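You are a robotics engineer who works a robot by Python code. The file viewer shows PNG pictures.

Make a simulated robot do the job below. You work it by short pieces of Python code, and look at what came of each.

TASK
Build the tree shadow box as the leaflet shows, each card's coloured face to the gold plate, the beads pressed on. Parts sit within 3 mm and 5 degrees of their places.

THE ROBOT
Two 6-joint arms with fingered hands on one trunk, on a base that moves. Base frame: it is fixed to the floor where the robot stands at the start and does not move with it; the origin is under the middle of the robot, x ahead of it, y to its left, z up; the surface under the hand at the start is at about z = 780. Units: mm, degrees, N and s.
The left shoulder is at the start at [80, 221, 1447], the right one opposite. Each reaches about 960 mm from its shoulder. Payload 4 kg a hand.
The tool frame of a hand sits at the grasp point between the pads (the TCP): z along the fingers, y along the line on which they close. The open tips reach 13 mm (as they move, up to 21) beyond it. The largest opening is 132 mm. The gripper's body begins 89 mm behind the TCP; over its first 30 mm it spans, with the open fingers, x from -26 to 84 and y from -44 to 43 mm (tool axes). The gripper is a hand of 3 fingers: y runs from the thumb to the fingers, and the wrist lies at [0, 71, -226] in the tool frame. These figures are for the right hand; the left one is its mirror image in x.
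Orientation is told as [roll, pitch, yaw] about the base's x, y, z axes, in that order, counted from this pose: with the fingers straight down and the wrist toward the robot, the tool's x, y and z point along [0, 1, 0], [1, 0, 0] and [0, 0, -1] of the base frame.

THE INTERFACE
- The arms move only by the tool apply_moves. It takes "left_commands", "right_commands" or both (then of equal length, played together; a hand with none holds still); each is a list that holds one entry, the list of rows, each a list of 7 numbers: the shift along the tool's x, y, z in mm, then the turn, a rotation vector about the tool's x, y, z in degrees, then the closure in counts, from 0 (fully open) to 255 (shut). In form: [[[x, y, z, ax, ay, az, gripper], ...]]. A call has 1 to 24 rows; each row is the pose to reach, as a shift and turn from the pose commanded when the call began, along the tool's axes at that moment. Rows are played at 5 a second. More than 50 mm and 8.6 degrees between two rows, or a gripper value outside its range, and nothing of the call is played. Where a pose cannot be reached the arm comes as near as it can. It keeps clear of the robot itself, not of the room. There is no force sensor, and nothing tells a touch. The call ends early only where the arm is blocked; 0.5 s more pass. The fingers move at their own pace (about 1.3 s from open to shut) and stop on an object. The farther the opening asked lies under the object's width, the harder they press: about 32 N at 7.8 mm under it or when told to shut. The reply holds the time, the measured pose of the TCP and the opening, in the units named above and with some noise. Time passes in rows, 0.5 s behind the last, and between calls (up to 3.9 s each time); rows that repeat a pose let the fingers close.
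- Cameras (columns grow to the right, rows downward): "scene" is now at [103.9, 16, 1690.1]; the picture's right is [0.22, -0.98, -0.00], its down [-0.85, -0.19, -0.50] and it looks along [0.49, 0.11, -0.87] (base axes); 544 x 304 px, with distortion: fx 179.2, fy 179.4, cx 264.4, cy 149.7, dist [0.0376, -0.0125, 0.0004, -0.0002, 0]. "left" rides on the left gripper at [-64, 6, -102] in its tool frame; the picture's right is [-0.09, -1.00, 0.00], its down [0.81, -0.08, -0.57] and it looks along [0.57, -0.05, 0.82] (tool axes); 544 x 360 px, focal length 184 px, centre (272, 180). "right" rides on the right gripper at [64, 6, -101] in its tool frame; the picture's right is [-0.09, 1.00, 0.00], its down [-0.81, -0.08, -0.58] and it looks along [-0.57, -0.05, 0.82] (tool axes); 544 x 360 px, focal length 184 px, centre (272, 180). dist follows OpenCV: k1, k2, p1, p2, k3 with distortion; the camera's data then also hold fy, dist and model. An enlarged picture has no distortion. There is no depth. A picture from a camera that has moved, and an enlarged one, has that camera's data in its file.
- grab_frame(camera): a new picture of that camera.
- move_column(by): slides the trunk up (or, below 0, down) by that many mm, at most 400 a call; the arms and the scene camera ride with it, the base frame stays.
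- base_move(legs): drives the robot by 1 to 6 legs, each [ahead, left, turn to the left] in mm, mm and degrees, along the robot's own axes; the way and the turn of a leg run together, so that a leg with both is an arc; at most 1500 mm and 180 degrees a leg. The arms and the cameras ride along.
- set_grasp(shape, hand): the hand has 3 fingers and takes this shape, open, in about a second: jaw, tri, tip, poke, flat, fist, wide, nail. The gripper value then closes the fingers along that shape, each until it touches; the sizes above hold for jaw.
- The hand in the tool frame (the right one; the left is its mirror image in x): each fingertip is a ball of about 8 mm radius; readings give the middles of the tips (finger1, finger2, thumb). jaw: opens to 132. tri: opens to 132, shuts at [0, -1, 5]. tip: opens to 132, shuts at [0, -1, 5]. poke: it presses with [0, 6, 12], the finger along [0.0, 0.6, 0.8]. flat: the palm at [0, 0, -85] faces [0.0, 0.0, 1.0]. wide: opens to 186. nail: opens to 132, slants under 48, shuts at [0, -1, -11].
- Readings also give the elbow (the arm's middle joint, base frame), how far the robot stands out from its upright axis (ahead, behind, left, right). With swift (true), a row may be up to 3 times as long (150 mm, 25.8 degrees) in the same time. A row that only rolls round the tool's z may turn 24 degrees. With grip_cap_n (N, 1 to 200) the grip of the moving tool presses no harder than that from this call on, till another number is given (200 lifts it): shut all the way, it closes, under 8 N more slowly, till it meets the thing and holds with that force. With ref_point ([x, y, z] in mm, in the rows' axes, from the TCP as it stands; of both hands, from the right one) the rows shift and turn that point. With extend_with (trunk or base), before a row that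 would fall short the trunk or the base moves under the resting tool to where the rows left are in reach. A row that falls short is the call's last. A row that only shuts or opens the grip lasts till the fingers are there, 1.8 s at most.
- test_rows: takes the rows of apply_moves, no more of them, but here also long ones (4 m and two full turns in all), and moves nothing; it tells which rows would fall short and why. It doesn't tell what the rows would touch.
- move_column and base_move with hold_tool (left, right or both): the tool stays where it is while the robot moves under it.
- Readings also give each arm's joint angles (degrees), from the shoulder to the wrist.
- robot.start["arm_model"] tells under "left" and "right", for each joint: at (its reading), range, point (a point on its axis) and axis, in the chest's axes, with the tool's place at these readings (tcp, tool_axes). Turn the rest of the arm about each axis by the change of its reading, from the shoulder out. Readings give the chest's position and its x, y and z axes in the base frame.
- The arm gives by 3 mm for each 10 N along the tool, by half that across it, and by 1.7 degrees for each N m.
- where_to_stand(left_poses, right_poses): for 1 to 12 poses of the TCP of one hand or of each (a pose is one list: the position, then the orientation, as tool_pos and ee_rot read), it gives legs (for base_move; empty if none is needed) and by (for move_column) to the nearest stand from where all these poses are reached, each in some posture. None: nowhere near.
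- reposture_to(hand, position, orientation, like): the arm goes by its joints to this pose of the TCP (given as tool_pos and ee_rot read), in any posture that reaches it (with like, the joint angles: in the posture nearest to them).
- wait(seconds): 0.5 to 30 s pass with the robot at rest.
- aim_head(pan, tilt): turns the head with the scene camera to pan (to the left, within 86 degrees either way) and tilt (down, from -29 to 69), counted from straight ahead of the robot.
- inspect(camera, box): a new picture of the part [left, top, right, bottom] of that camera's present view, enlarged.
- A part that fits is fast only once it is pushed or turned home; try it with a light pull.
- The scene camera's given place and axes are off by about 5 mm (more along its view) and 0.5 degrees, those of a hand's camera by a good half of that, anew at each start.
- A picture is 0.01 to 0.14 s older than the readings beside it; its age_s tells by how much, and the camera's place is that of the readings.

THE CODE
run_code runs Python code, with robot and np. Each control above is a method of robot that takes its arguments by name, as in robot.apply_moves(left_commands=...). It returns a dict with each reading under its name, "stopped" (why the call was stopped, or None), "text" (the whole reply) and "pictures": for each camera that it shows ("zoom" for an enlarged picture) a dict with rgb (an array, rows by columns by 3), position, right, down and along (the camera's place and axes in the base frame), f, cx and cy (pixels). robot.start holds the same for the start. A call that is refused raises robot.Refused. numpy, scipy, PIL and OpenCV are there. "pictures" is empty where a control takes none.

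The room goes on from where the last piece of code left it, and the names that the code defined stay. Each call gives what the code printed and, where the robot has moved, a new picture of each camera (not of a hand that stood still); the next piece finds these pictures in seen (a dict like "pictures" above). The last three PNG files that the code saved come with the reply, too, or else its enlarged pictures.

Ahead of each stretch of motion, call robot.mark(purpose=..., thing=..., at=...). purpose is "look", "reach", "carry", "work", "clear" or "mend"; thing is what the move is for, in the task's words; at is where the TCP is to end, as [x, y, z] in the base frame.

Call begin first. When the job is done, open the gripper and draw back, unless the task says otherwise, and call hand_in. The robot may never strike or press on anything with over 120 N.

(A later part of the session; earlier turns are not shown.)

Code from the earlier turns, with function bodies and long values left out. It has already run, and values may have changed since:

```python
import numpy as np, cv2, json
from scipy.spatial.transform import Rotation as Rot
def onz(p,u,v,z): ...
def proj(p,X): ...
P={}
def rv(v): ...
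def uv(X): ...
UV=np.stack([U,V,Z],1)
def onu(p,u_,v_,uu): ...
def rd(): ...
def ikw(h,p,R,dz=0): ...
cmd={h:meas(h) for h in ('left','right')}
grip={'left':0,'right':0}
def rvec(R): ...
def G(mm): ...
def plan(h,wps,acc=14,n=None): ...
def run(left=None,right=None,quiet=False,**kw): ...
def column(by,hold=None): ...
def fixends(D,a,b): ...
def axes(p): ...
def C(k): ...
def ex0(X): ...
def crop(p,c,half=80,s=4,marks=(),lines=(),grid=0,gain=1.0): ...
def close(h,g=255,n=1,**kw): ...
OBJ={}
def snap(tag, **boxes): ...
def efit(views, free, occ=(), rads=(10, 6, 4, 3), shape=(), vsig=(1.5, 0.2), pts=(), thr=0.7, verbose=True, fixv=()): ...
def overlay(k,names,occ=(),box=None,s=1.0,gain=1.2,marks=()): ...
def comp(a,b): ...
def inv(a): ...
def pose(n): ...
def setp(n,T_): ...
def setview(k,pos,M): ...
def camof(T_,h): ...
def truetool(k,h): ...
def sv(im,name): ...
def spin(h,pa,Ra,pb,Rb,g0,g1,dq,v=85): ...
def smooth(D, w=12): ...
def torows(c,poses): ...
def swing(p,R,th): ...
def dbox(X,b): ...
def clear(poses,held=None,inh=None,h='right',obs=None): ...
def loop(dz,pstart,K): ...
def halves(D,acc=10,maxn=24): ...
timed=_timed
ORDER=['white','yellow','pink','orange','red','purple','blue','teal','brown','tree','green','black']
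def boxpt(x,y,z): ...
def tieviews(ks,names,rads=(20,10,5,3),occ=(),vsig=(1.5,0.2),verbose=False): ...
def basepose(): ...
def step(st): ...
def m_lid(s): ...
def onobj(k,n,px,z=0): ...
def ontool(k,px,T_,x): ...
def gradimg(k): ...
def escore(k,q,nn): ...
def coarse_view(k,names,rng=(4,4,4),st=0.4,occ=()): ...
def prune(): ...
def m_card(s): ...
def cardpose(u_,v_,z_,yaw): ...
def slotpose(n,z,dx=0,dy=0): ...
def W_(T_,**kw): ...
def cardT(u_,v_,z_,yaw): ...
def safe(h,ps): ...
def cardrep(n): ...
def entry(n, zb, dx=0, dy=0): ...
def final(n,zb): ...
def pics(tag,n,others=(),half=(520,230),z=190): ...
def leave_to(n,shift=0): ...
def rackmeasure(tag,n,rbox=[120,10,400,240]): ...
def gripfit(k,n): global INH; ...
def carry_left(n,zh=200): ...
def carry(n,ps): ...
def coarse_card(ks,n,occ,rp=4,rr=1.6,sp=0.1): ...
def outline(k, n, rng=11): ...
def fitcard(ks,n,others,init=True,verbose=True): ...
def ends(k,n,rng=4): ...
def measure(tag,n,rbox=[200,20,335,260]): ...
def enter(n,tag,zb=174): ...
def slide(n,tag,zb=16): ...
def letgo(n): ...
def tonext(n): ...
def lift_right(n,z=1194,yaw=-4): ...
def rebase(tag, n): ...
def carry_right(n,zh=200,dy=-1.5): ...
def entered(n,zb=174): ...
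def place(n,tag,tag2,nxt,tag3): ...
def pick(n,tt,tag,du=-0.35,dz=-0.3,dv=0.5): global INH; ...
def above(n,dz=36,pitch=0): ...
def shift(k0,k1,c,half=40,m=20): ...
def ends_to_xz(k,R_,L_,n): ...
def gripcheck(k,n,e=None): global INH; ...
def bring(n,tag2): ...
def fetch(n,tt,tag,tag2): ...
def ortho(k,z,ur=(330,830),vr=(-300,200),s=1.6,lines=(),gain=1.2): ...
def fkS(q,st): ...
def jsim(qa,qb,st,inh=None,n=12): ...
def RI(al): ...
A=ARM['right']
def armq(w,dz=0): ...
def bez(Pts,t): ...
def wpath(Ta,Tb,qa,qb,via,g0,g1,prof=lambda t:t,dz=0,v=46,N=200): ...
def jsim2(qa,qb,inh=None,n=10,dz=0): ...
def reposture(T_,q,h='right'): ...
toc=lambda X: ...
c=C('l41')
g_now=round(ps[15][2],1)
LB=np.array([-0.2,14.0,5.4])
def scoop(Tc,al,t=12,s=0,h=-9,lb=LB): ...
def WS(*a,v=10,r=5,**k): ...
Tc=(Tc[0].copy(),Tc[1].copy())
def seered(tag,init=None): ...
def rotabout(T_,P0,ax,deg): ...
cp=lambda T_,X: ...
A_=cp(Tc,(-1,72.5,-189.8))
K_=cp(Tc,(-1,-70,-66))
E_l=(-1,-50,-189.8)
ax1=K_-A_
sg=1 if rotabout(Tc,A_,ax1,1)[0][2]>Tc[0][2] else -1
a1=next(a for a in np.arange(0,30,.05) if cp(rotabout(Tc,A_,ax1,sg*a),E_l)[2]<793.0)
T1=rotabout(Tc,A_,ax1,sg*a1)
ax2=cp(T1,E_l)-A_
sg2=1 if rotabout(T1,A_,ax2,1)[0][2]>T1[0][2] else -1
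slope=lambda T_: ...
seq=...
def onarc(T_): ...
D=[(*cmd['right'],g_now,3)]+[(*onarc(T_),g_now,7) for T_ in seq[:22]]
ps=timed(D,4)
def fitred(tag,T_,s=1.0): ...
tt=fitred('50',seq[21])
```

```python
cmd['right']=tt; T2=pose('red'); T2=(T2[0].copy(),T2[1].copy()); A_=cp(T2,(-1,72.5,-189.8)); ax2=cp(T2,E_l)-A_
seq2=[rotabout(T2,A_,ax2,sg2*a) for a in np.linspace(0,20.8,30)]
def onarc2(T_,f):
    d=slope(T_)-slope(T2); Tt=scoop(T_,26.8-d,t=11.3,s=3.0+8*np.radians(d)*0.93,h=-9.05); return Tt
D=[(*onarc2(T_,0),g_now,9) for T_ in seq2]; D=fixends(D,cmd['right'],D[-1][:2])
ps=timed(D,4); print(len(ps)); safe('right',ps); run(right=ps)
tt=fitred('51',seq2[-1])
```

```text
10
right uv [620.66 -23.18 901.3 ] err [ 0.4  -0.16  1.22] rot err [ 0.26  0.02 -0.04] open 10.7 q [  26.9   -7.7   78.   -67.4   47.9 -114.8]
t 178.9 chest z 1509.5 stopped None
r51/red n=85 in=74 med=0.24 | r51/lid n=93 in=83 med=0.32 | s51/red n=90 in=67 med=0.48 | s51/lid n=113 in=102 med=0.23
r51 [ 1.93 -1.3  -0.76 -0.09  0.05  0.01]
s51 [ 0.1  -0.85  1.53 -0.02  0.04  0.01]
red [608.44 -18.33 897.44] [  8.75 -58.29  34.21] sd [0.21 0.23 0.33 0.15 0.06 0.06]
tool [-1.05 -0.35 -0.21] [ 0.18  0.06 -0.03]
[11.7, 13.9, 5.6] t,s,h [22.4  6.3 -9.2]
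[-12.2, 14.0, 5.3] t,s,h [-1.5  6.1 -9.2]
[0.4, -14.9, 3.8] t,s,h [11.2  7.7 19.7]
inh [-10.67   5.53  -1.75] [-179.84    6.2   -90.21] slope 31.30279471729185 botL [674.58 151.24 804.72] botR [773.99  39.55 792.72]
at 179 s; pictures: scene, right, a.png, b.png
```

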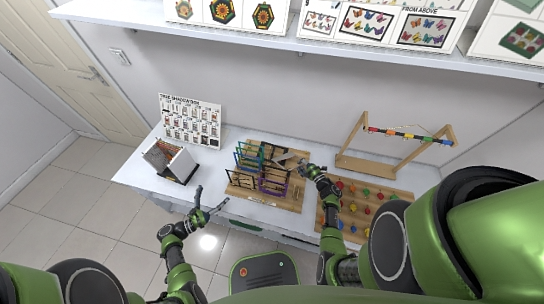

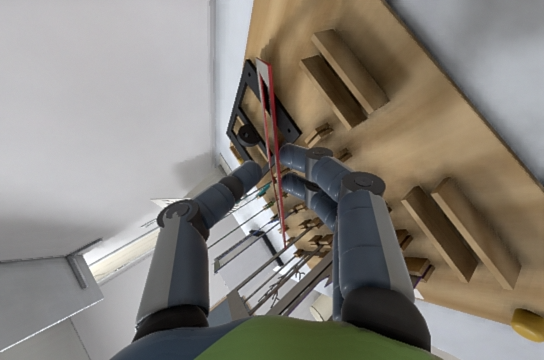

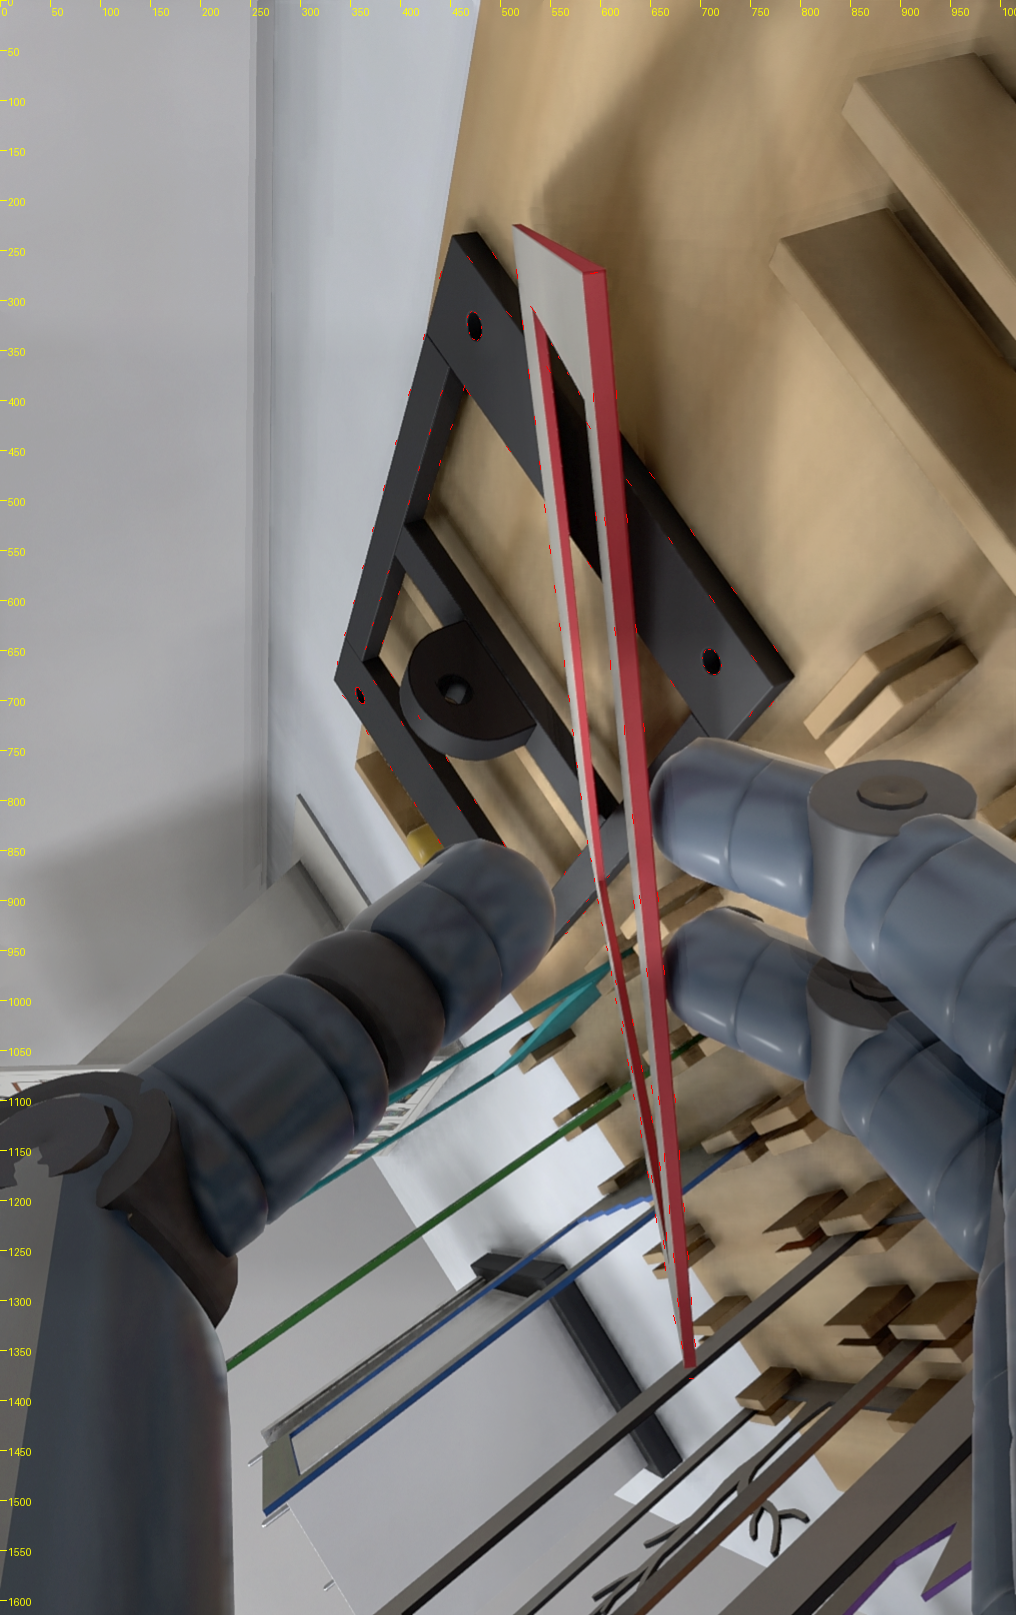

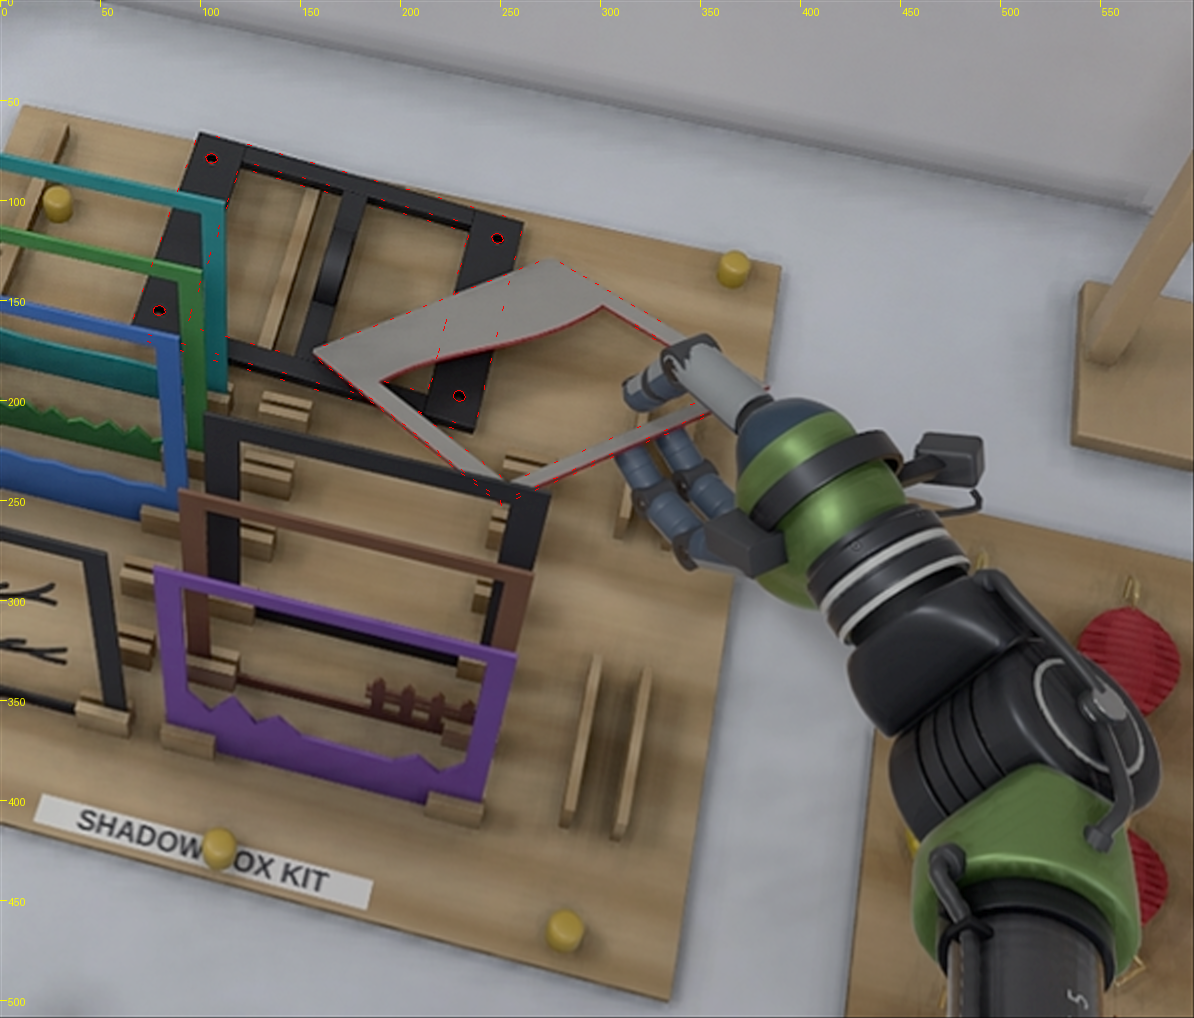

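```python
cmd['right']=tt; T3=pose('red')
run(right=[(tt[0],tt[1],g) for g in (238,244,250,255,255,255)],grip_cap_n=12); print(rd()['right_fingertips'])
T_=(T3[0]+T3[1]@np.array([5,0,0.]),T3[1]@rv([0,1.5,0]))
tt=fitred('52',T_); e=ends('r52','red',9); print([np.round(x[3]) for x in e],[np.round(proj(C('r52'),cp(pose('red'),x[2]))[0]) for x in e])
```

```text
right uv [621.15 -23.05 901.7 ] err [1.93 0.31 1.83] rot err [ 0.04 -0.07 -0.09] open 4.1 q [  26.9   -7.6   78.   -67.4   47.9 -114.8]
t 180.7 chest z 1509.5 stopped None
[[12.0, 7.2, 4.1], [-12.5, 7.1, 3.6], [0.0, -7.4, 1.9]]
r52/red n=44 in=43 med=0.23 | r52/lid n=89 in=85 med=0.27 | s52/red n=96 in=79 med=0.28 | s52/lid n=114 in=101 med=0.23
r52 [ 1.95 -0.65 -1.5  -0.04  0.06  0.02]
s52 [ 0.13 -0.83  1.64 -0.02  0.03  0.02]
red [611.31 -16.07 901.69] [  8.12 -56.57  34.92] sd [0.2  0.21 0.26 0.17 0.09 0.06]
tool [-0.04 -0.4   0.92] [-0.04 -0.02 -0.04]
[12.0, 7.2, 4.1] t,s,h [23.   4.1 -7.2]
[-12.5, 7.1, 3.6] t,s,h [-1.5  3.7 -6.9]
[0.0, -7.4, 1.9] t,s,h [11.1  3.1  7.6]
inh [-11.01   0.48  -0.65] [-179.82    4.46  -90.33] slope 33.04746964827286 botL [674.92 151.62 803.91] botR [774.42  39.98 792.24]
[array([532., 284.]), array([ 661., 1376.])] [array([532., 284.]), array([ 661., 1375.])]
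at 181 s; pictures: scene, right, a.png, b.png
```

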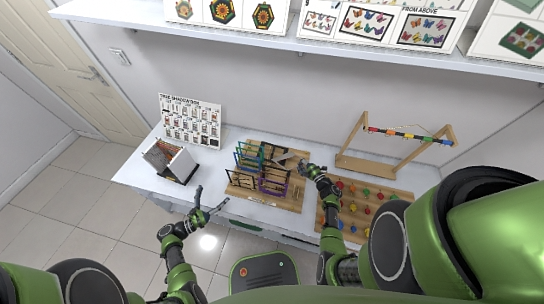

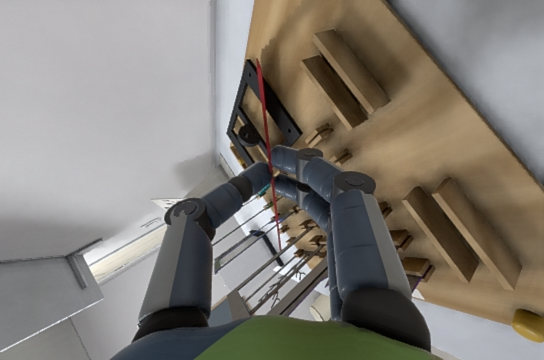

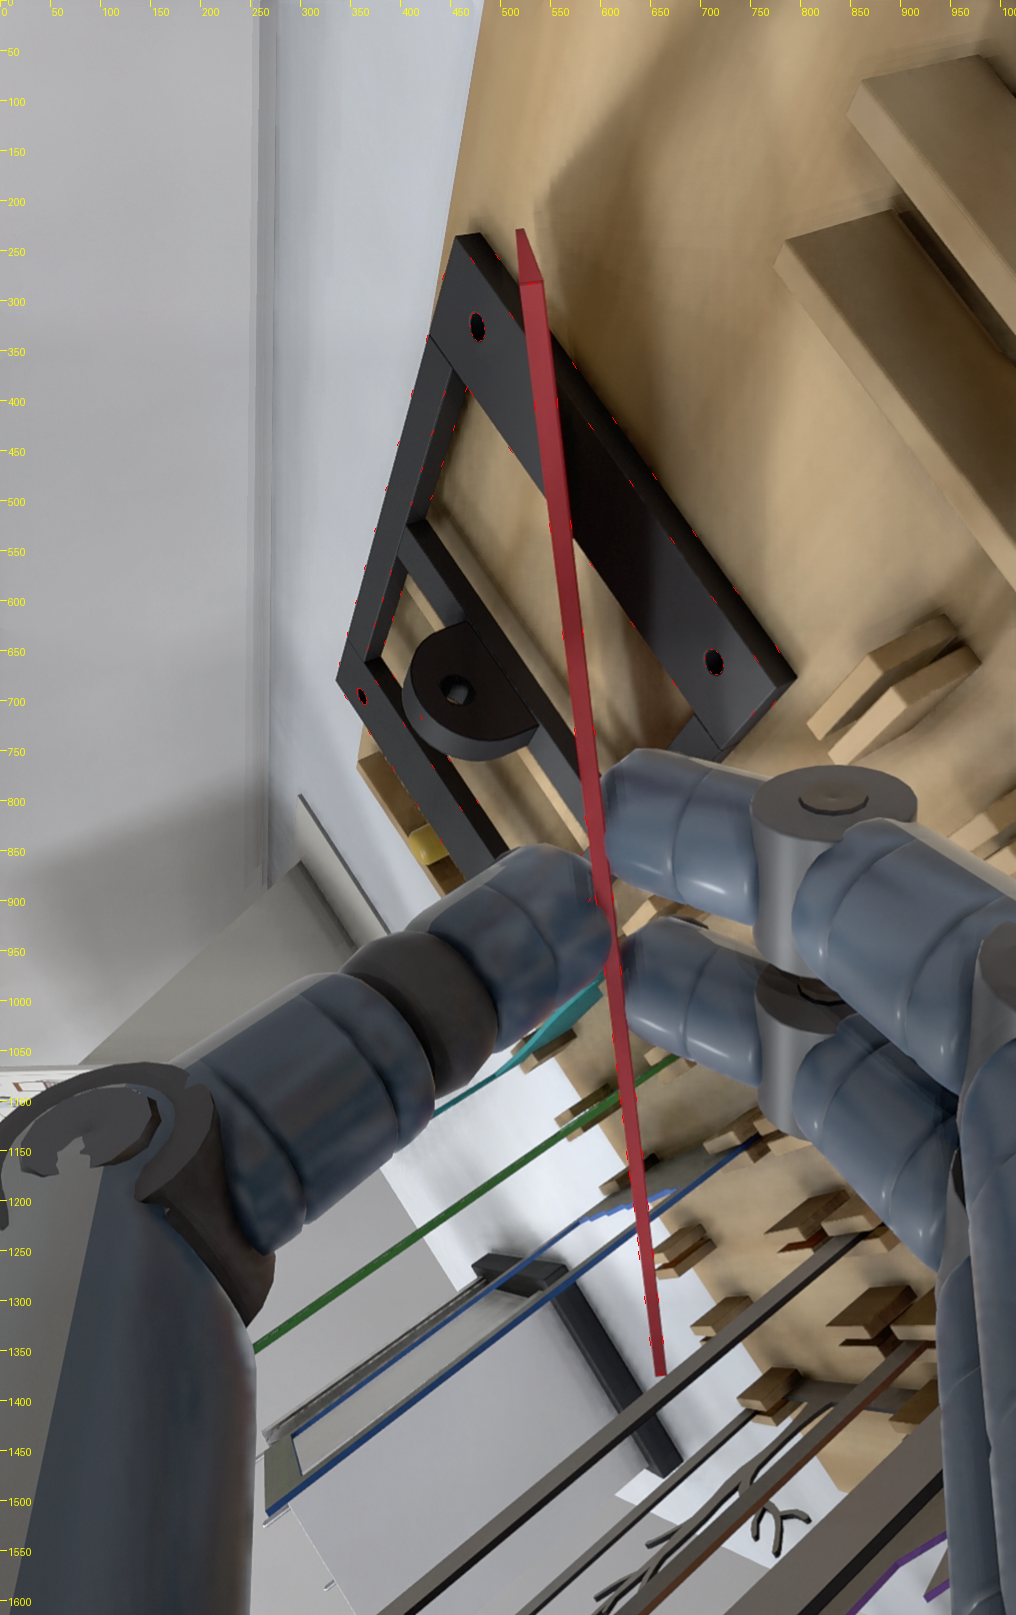

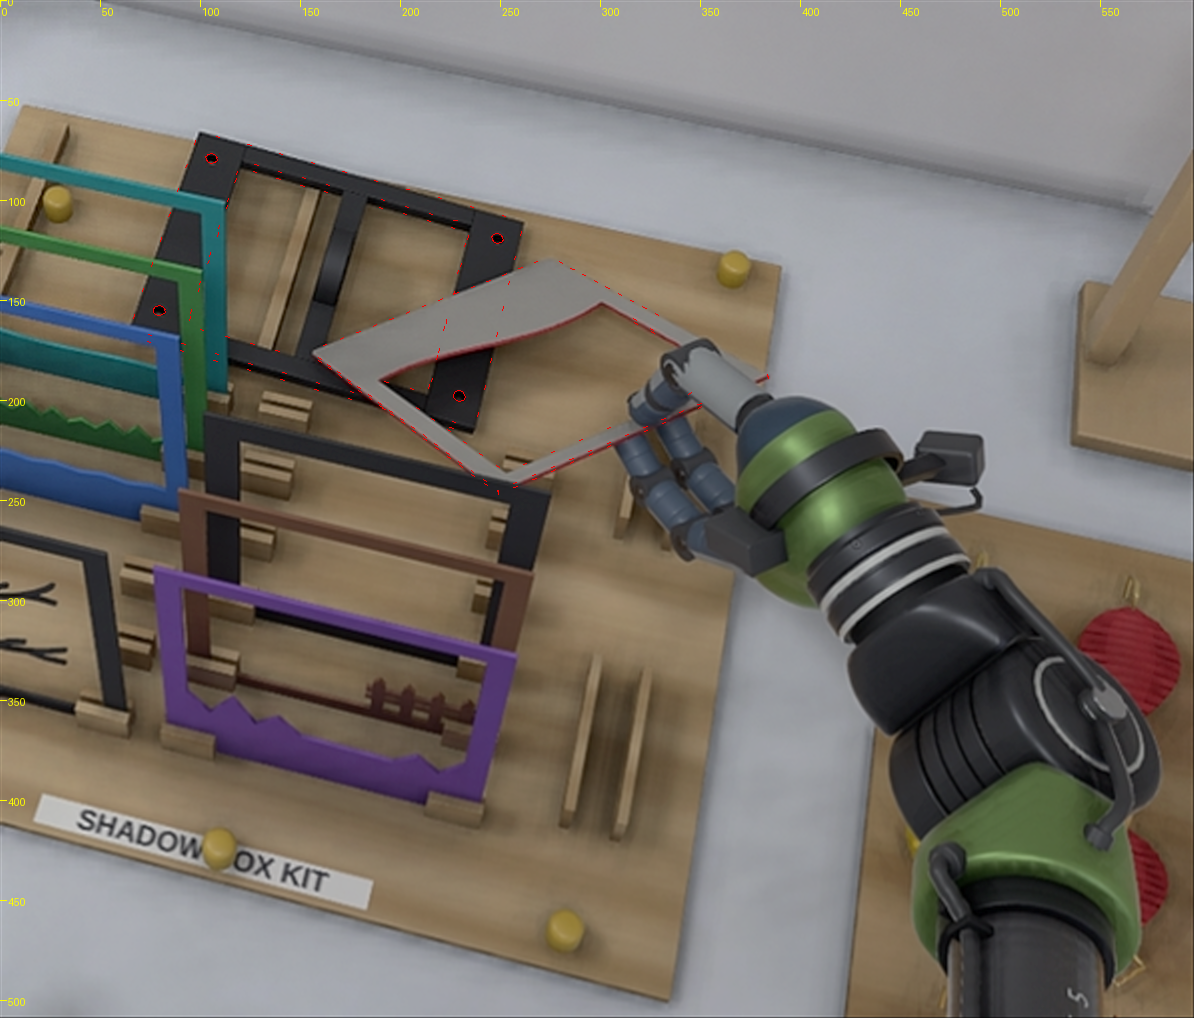

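```python
cmd['right']=tt; T3=pose('red'); T3=(T3[0].copy(),T3[1].copy()); dvec=-T3[1][:,2]
close('right',G(7),quiet=True)
run(right=[(tt[0]+dvec*a,tt[1],G(7)) for a in (1.4,2.9,2.9)]+[(tt[0]+dvec*2.9,tt[1],g) for g in (247,252,255,255)]); print(rd()['right_fingertips'])
tt=fitred('53',T3); e=ends('r53','red',9); print([np.round(x[3]) for x in e],[np.round(proj(C('r53'),cp(pose('red'),x[2]))[0]) for x in e])
```

```text
right uv [622.1  -19.92 899.5 ] err [1.2  2.14 0.29] rot err [ 0.08 -0.05 -0.05] open 6.0 q [  26.6   -7.3   77.4  -67.    47.7 -115.3]
t 183.2 chest z 1509.5 stopped None
[[12.3, 6.4, 3.8], [-12.1, 7.3, 3.9], [0.1, -8.1, 1.5]]
r53/red n=62 in=53 med=0.28 | r53/lid n=89 in=85 med=0.26 | s53/red n=99 in=82 med=0.23 | s53/lid n=116 in=102 med=0.24
r53 [ 0.83 -0.73 -0.82 -0.04  0.05  0.03]
s53 [ 0.15 -0.8   1.61 -0.02  0.03  0.02]
red [612.72 -14.84 900.46] [  8.37 -57.04  34.37] sd [0.19 0.2  0.25 0.16 0.08 0.05]
tool [-0.08 -0.26 -0.07] [-0.    0.01  0.01]
[12.3, 6.4, 3.8] t,s,h [23.3  4.4 -6.5]
[-12.1, 7.3, 3.9] t,s,h [-1.1  4.4 -7.4]
[0.1, -8.1, 1.5] t,s,h [11.1  3.4  8.2]
inh [-11.03   0.36  -1.16] [179.98   4.97 -90.09] slope 32.567385950473955 botL [677.84 153.1  804.12] botR [776.74  40.95 792.24]
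[array([534., 284.]), array([ 658., 1377.])] [array([534., 284.]), array([ 658., 1377.])]
at 183 s; pictures: scene, a.png, b.png
```

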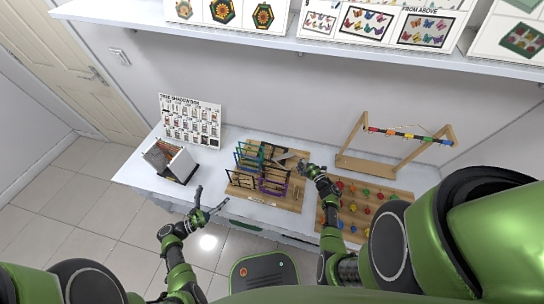

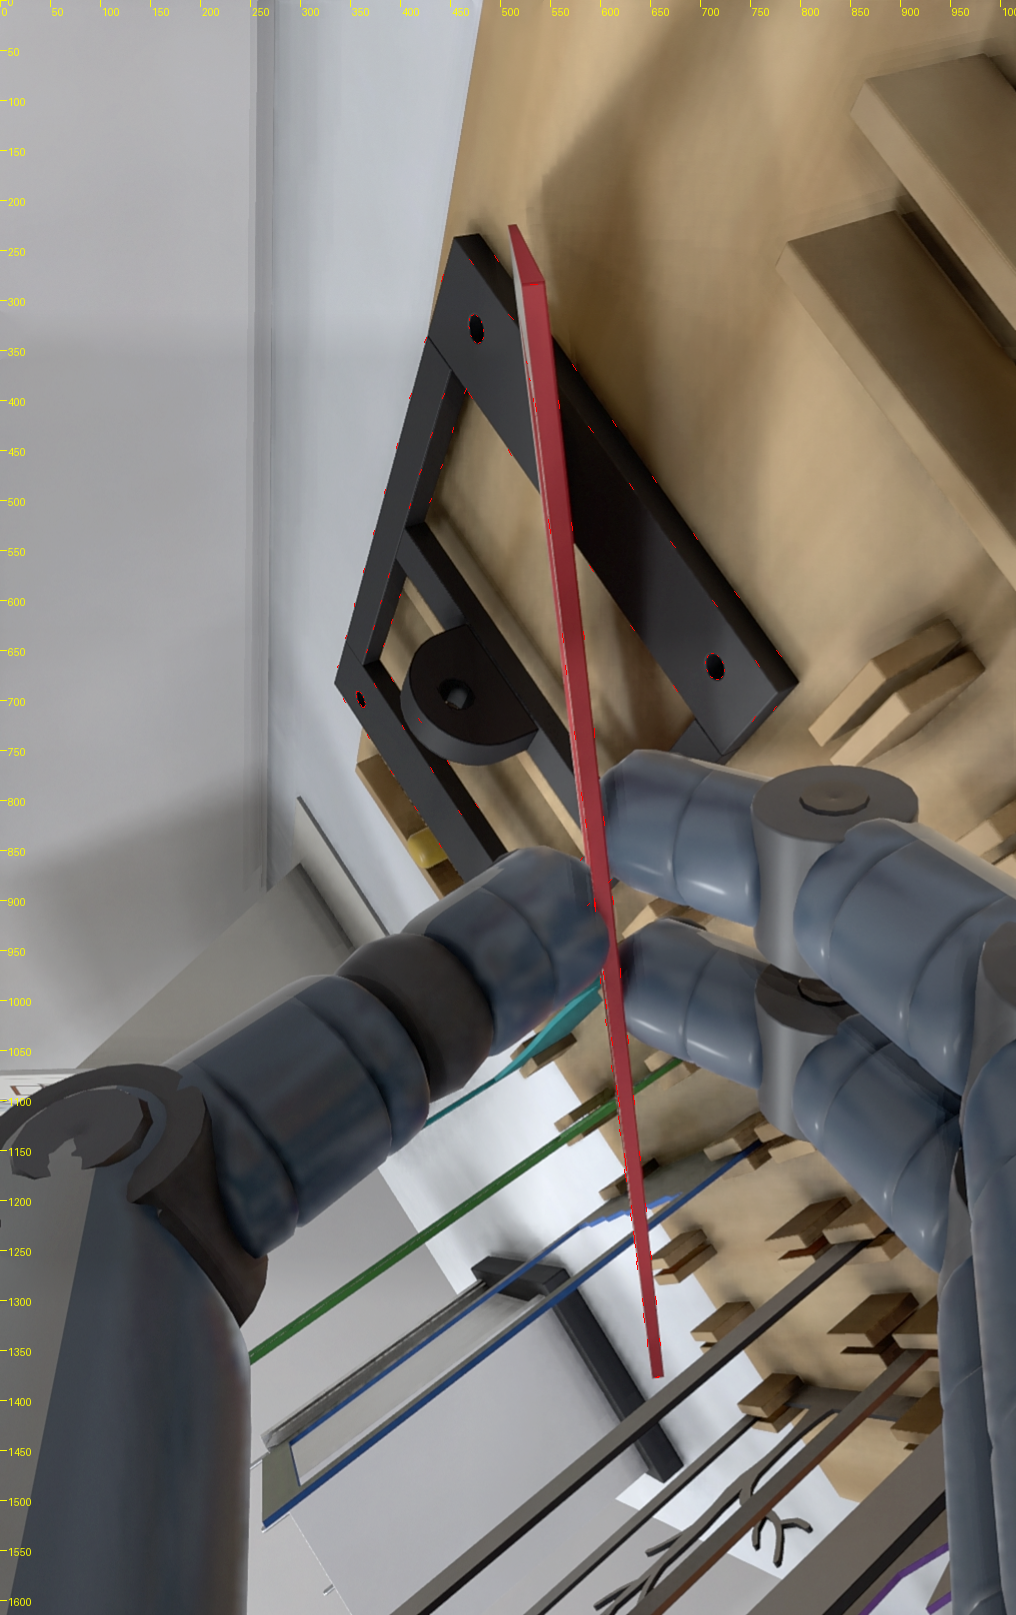

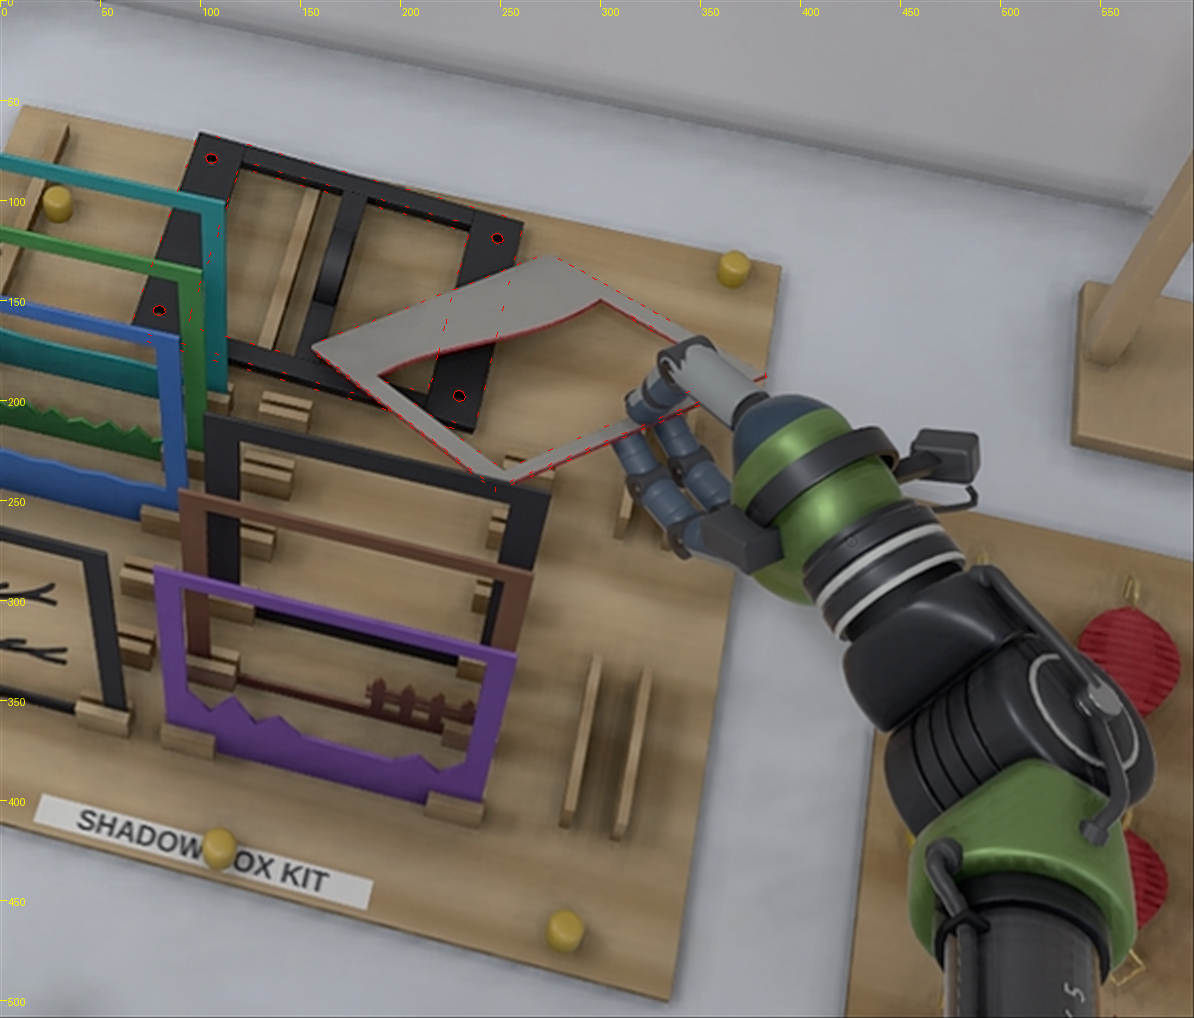

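```python
cmd['right']=tt; T3=pose('red'); T3=(T3[0].copy(),T3[1].copy()); INH=comp(inv(tt),T3)
A_=cp(T3,(0,72.5,-189.8)); ax2=cp(T3,(0,-50,-189.8))-A_
for a in (0,10,20,25,30,35,40,45):
    T_=rotabout(T3,A_,ax2,sg2*a); t_=comp(T_,inv(INH)); s,d=ikw('right',*t_)
    print(round(slope(T_),1),np.round(uv(t_[0])),'wrist',np.round(uv(t_[0]+t_[1]@A.wt)),'topL',np.round(uv(cp(T_,(0,75,0)))),round(d),[np.round(x).astype(int).tolist() for x in s])
print(A.lo if hasattr(A,'lo') else [k for k in A.__dict__])
```

```text
32.6 [621. -22. 899.] wrist [ 459. -174.  981.] topL [563.  41. 906.] 605 [[27, -8, 78, 112, -48, 65], [27, -8, 78, -68, 48, -115]]
42.5 [637. -11. 925.] wrist [ 490. -153. 1044.] topL [580.  53. 932.] 569 [[23, -6, 88, 88, -40, 91], [23, -6, 88, -92, 40, -89]]
52.4 [657.   4. 947.] wrist [ 529. -124. 1099.] topL [599.  68. 955.] 551 [[19, -2, 93, 61, -41, 118], [19, -2, 93, -119, 41, -62]]
57.4 [667.  13. 956.] wrist [ 551. -107. 1124.] topL [610.  76. 964.] 550 [[17, 2, 93, 50, -44, 129], [17, 2, 93, -130, 44, -51]]
62.3 [678.  22. 965.] wrist [ 575.  -89. 1146.] topL [621.  85. 972.] 555 [[15, 6, 92, 41, -48, 138], [15, 6, 92, -139, 48, -42]]
67.2 [690.  31. 971.] wrist [ 599.  -70. 1165.] topL [633.  95. 979.] 564 [[13, 10, 89, 35, -52, 144], [13, 10, 89, -145, 52, -36]]
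72.1 [702.  41. 977.] wrist [ 625.  -49. 1182.] topL [645. 105. 985.] 578 [[11, 15, 86, 29, -56, 148], [11, 15, 86, -151, 56, -32]]
76.9 [714.  51. 981.] wrist [ 651.  -27. 1195.] topL [657. 115. 989.] 597 [[9, 20, 80, 25, -60, 152], [9, 20, 80, -155, 60, -28]]
['q0', 'rng', 'pt', 'ax', 'tcp', 'R', 'w', 'wt', 'sh', 'L1', 'L2', 'p1', 'p2', 'az0', 'sg']
at 183 s; pictures: none, as the robot has not moved
```

```python
seq3=[rotabout(T3,A_,ax2,sg2*a) for a in np.linspace(0,30,30)]
D=[(*comp(T_,inv(INH)),255,14) for T_ in seq3]; ps=timed(D,5); print(len(ps)); safe('right',ps); run(right=ps)
tt=fitred('54',seq3[-1]); e=ends('r54','red',9); print([np.round(x[3]) for x in e],[np.round(proj(C('r54'),cp(pose('red'),x[2]))[0]) for x in e])
```

```text
16
right uv [679.59  24.37 965.4 ] err [1.12 2.78 0.83] rot err [ 0.17 -0.16 -0.13] open 5.6 q [  14.5    5.8   91.4 -138.3   47.1  -42.7]
t 187.0 chest z 1509.9 stopped None
r54/red n=48 in=42 med=0.31 | r54/lid n=96 in=94 med=0.19 | s54/red n=85 in=70 med=0.33 | s54/lid n=125 in=112 med=0.24
r54 [ 1.62 -0.81 -0.35 -0.1   0.05  0.02]
s54 [ 0.17 -0.91  1.61 -0.02  0.03  0.02]
red [669.95  27.89 969.14] [  2.42 -27.09  38.74] sd [0.16 0.31 1.04 0.7  0.1  0.06]
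tool [-0.14  0.31 -0.52] [ 0.13 -0.24 -0.16]
[12.3, 6.4, 3.8] t,s,h [22.3  9.2 -6.5]
[-12.1, 7.3, 3.9] t,s,h [-2.1  8.1 -7.5]
[0.1, -8.1, 1.5] t,s,h [10.1  7.5  8.1]
inh [-10.4    0.53  -4.86] [177.28   4.58 -89.88] slope 62.80600250232091 botL [684.33 145.81 802.97] botR [780.38  30.72 797.32]
[array([541., 321.]), array([ 655., 1376.])] [array([537., 283.]), array([ 655., 1375.])]
at 187 s; pictures: scene, right, a.png, b.png
```

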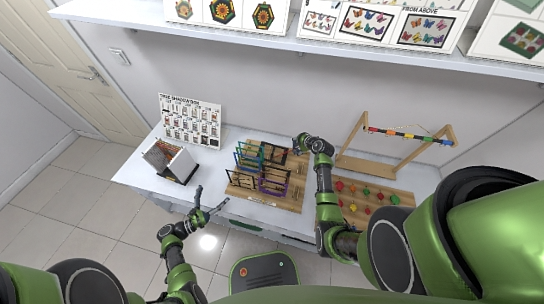

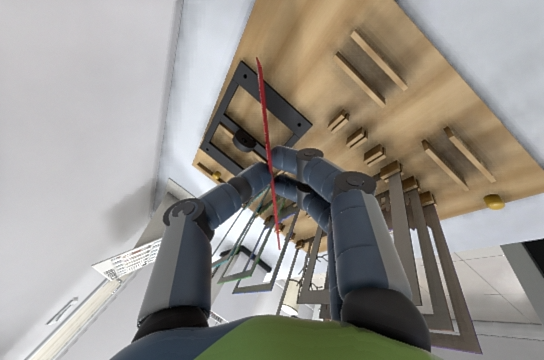

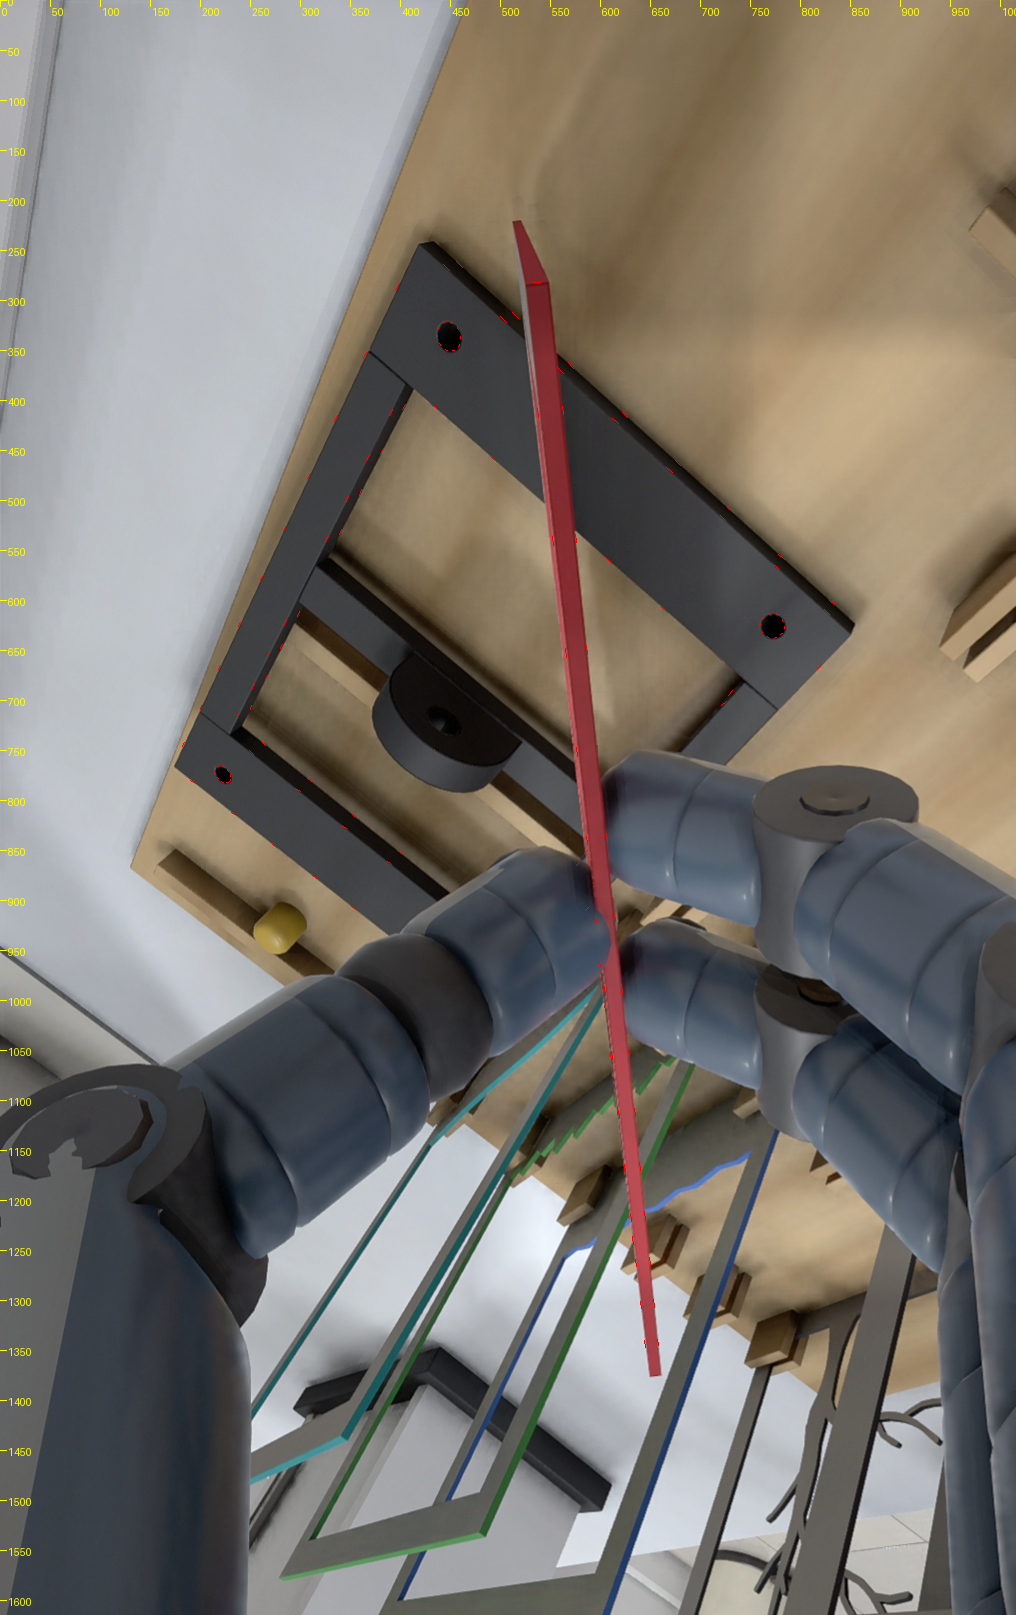

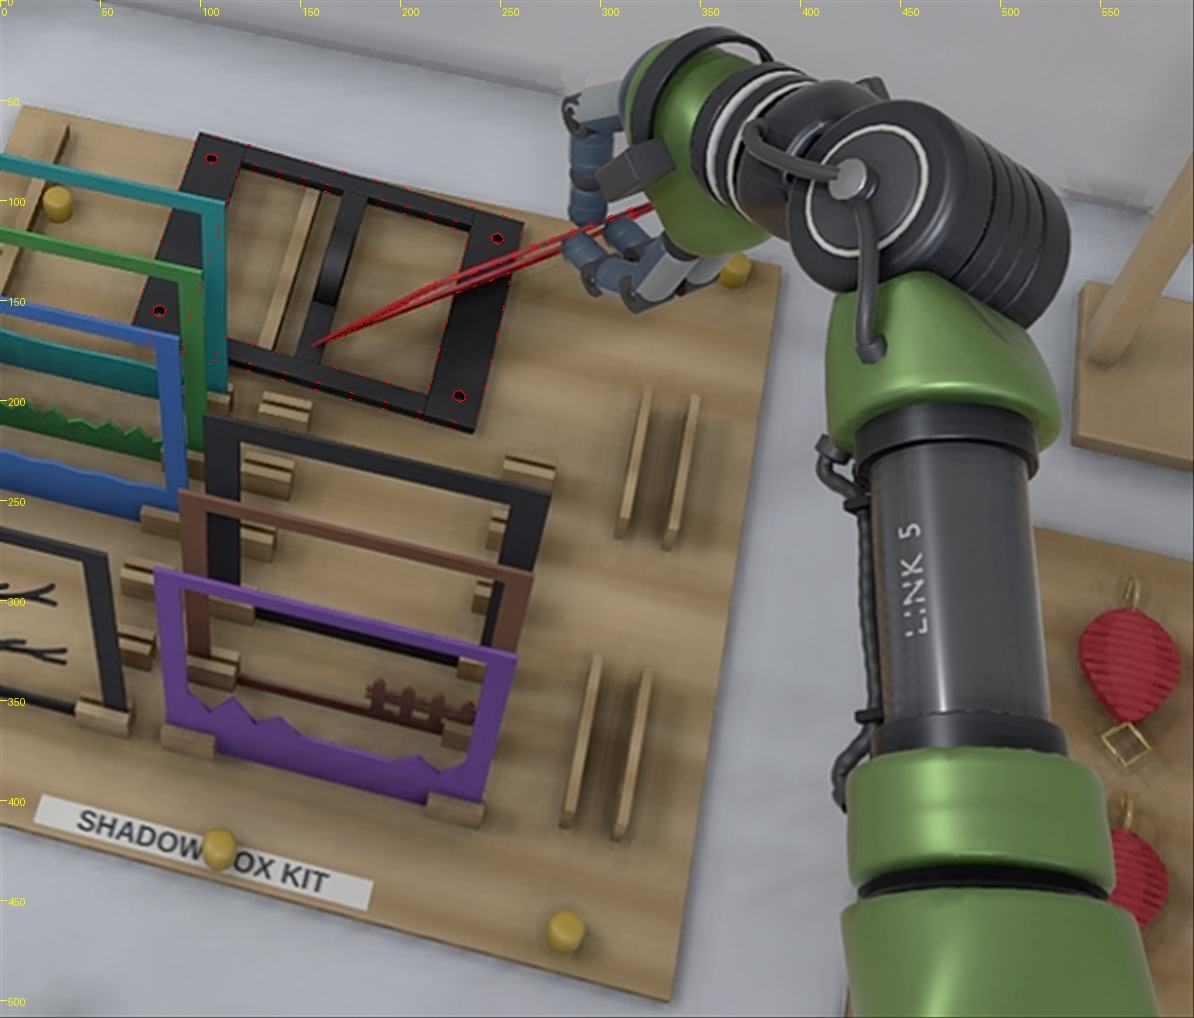

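```python
cmd['right']=tt; T4=comp(tt,INH); dvec=-T4[1][:,2]; print(uv(cp(T4,(0,75,-190))),uv(cp(T4,(0,-75,-190))))
close('right',G(7),quiet=True)
run(right=[(tt[0]+dvec*a,tt[1],G(7)) for a in (1.5,3.0,3.0)]+[(tt[0]+dvec*3.0,tt[1],g) for g in (247,252,255,255)]); print(rd()['right_fingertips'])
ks=seered('55'); sv(np.hstack([crop(P['r55'],(530,270),(70,70),5,grid=10),crop(P['r55'],(655,1375),(70,70),5,grid=10)]),'a.png')
sv(np.hstack([crop(P['r54'],(530,270),(70,70),5,grid=10),crop(P['r54'],(655,1375),(70,70),5,grid=10)]),'b.png')
```

```text
[678.68 153.72 803.82] [777.33  41.33 792.12]
right uv [681.22  23.66 960.6 ] err [ 1.99  0.68 -0.8 ] rot err [0.11 0.01 0.02] open 3.4 q [  14.5    6.1   90.7 -138.    46.7  -43.2]
t 189.5 chest z 1509.9 stopped None
[[12.8, 6.1, 4.4], [-11.9, 7.3, 3.9], [0.7, -6.5, 1.6]]
at 190 s; pictures: scene, a.png, b.png
```

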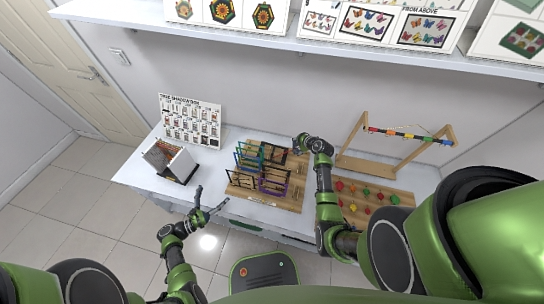

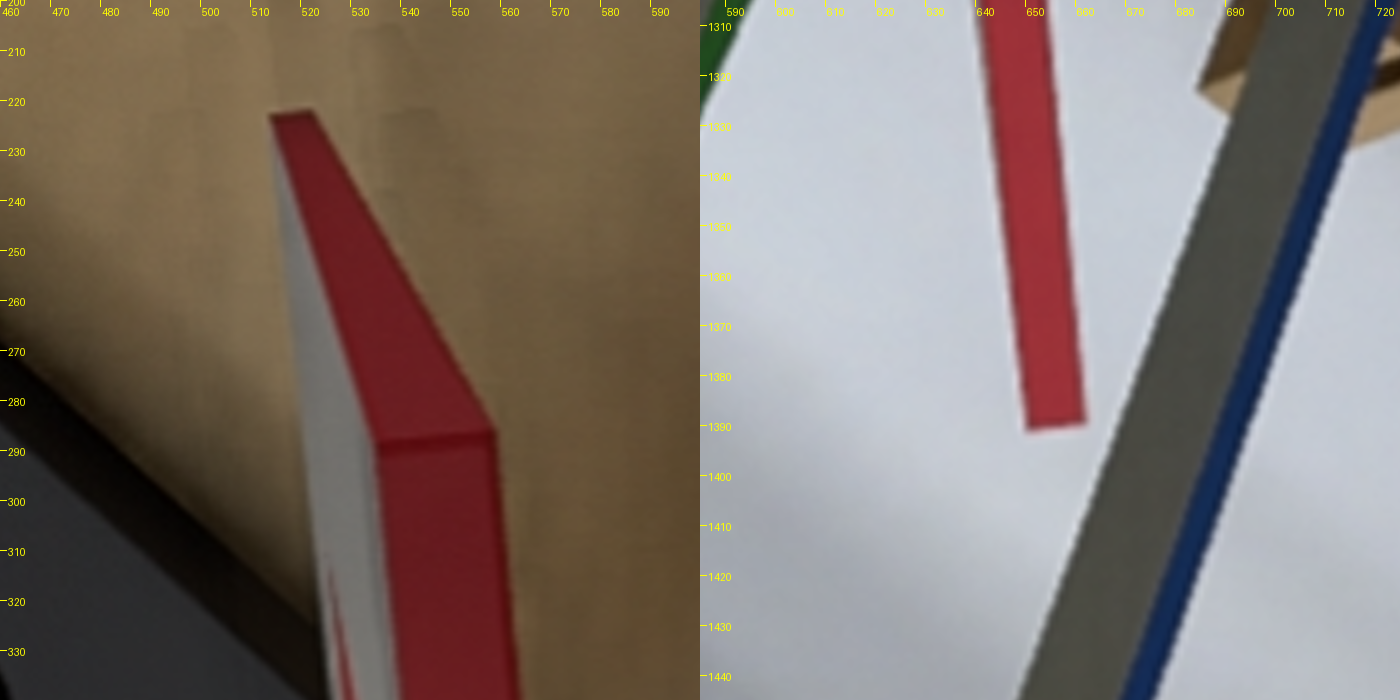

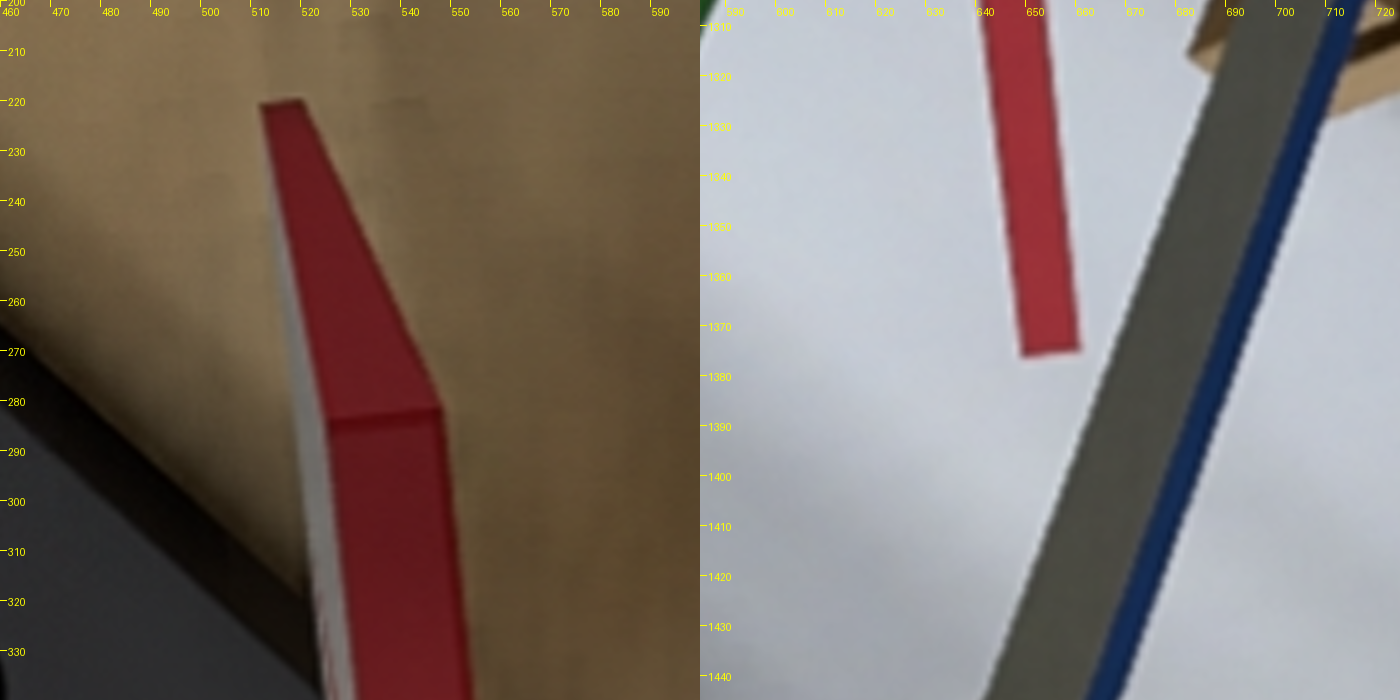

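```python
INH=(np.array([-11.3,0.8,-3.3]),RI(5))
column(74)
def inhand(tag,n,box=[200,20,335,260]):
    # the held card relative to the hand camera alone
    prune(); k=snap(tag,right=box)[0]; setview(k,*camof(cmd['right'],'right')); setp(n,comp(cmd['right'],INH))
    e=ends(k,n,5); print('ends',[np.round(x[3]).tolist() for x in e],'model',[np.round(proj(C(k),cp(pose(n),x[2]))[0]).tolist() for x in e])
    sv(overlay(k,[n],s=0.8),'a.png'); return k,e
k,e=inhand('56','red'); print(rd()['right_fingertips'],rd()['trunk travel left (down, up)'])
```

```text
left uv [ 336.22  357.24 1011.1 ] err [4.48 5.64 1.1 ] rot err [ 0.13  0.18 -0.04] open 131.9 q [  31.7   -8.8   70.7   83.1 -102.5  -29. ]
right uv [ 681.22   23.66 1034.6 ] err [ 1.99  0.68 -0.8 ] rot err [0.04 0.09 0.02] open 3.1 q [  14.4    6.1   90.8 -138.2   46.8  -43. ]
t 191.1 chest z 1581.8 stopped None
ends [[354.0, 236.0], [479.0, 1373.0]] model [[360.0, 290.0], [481.0, 1390.0]]
[[11.7, 7.8, 4.5], [-11.9, 7.3, 3.9], [1.2, -7.2, 2.6]] [-837.0, 3.0]
at 191 s; pictures: scene, right, left, a.png
```

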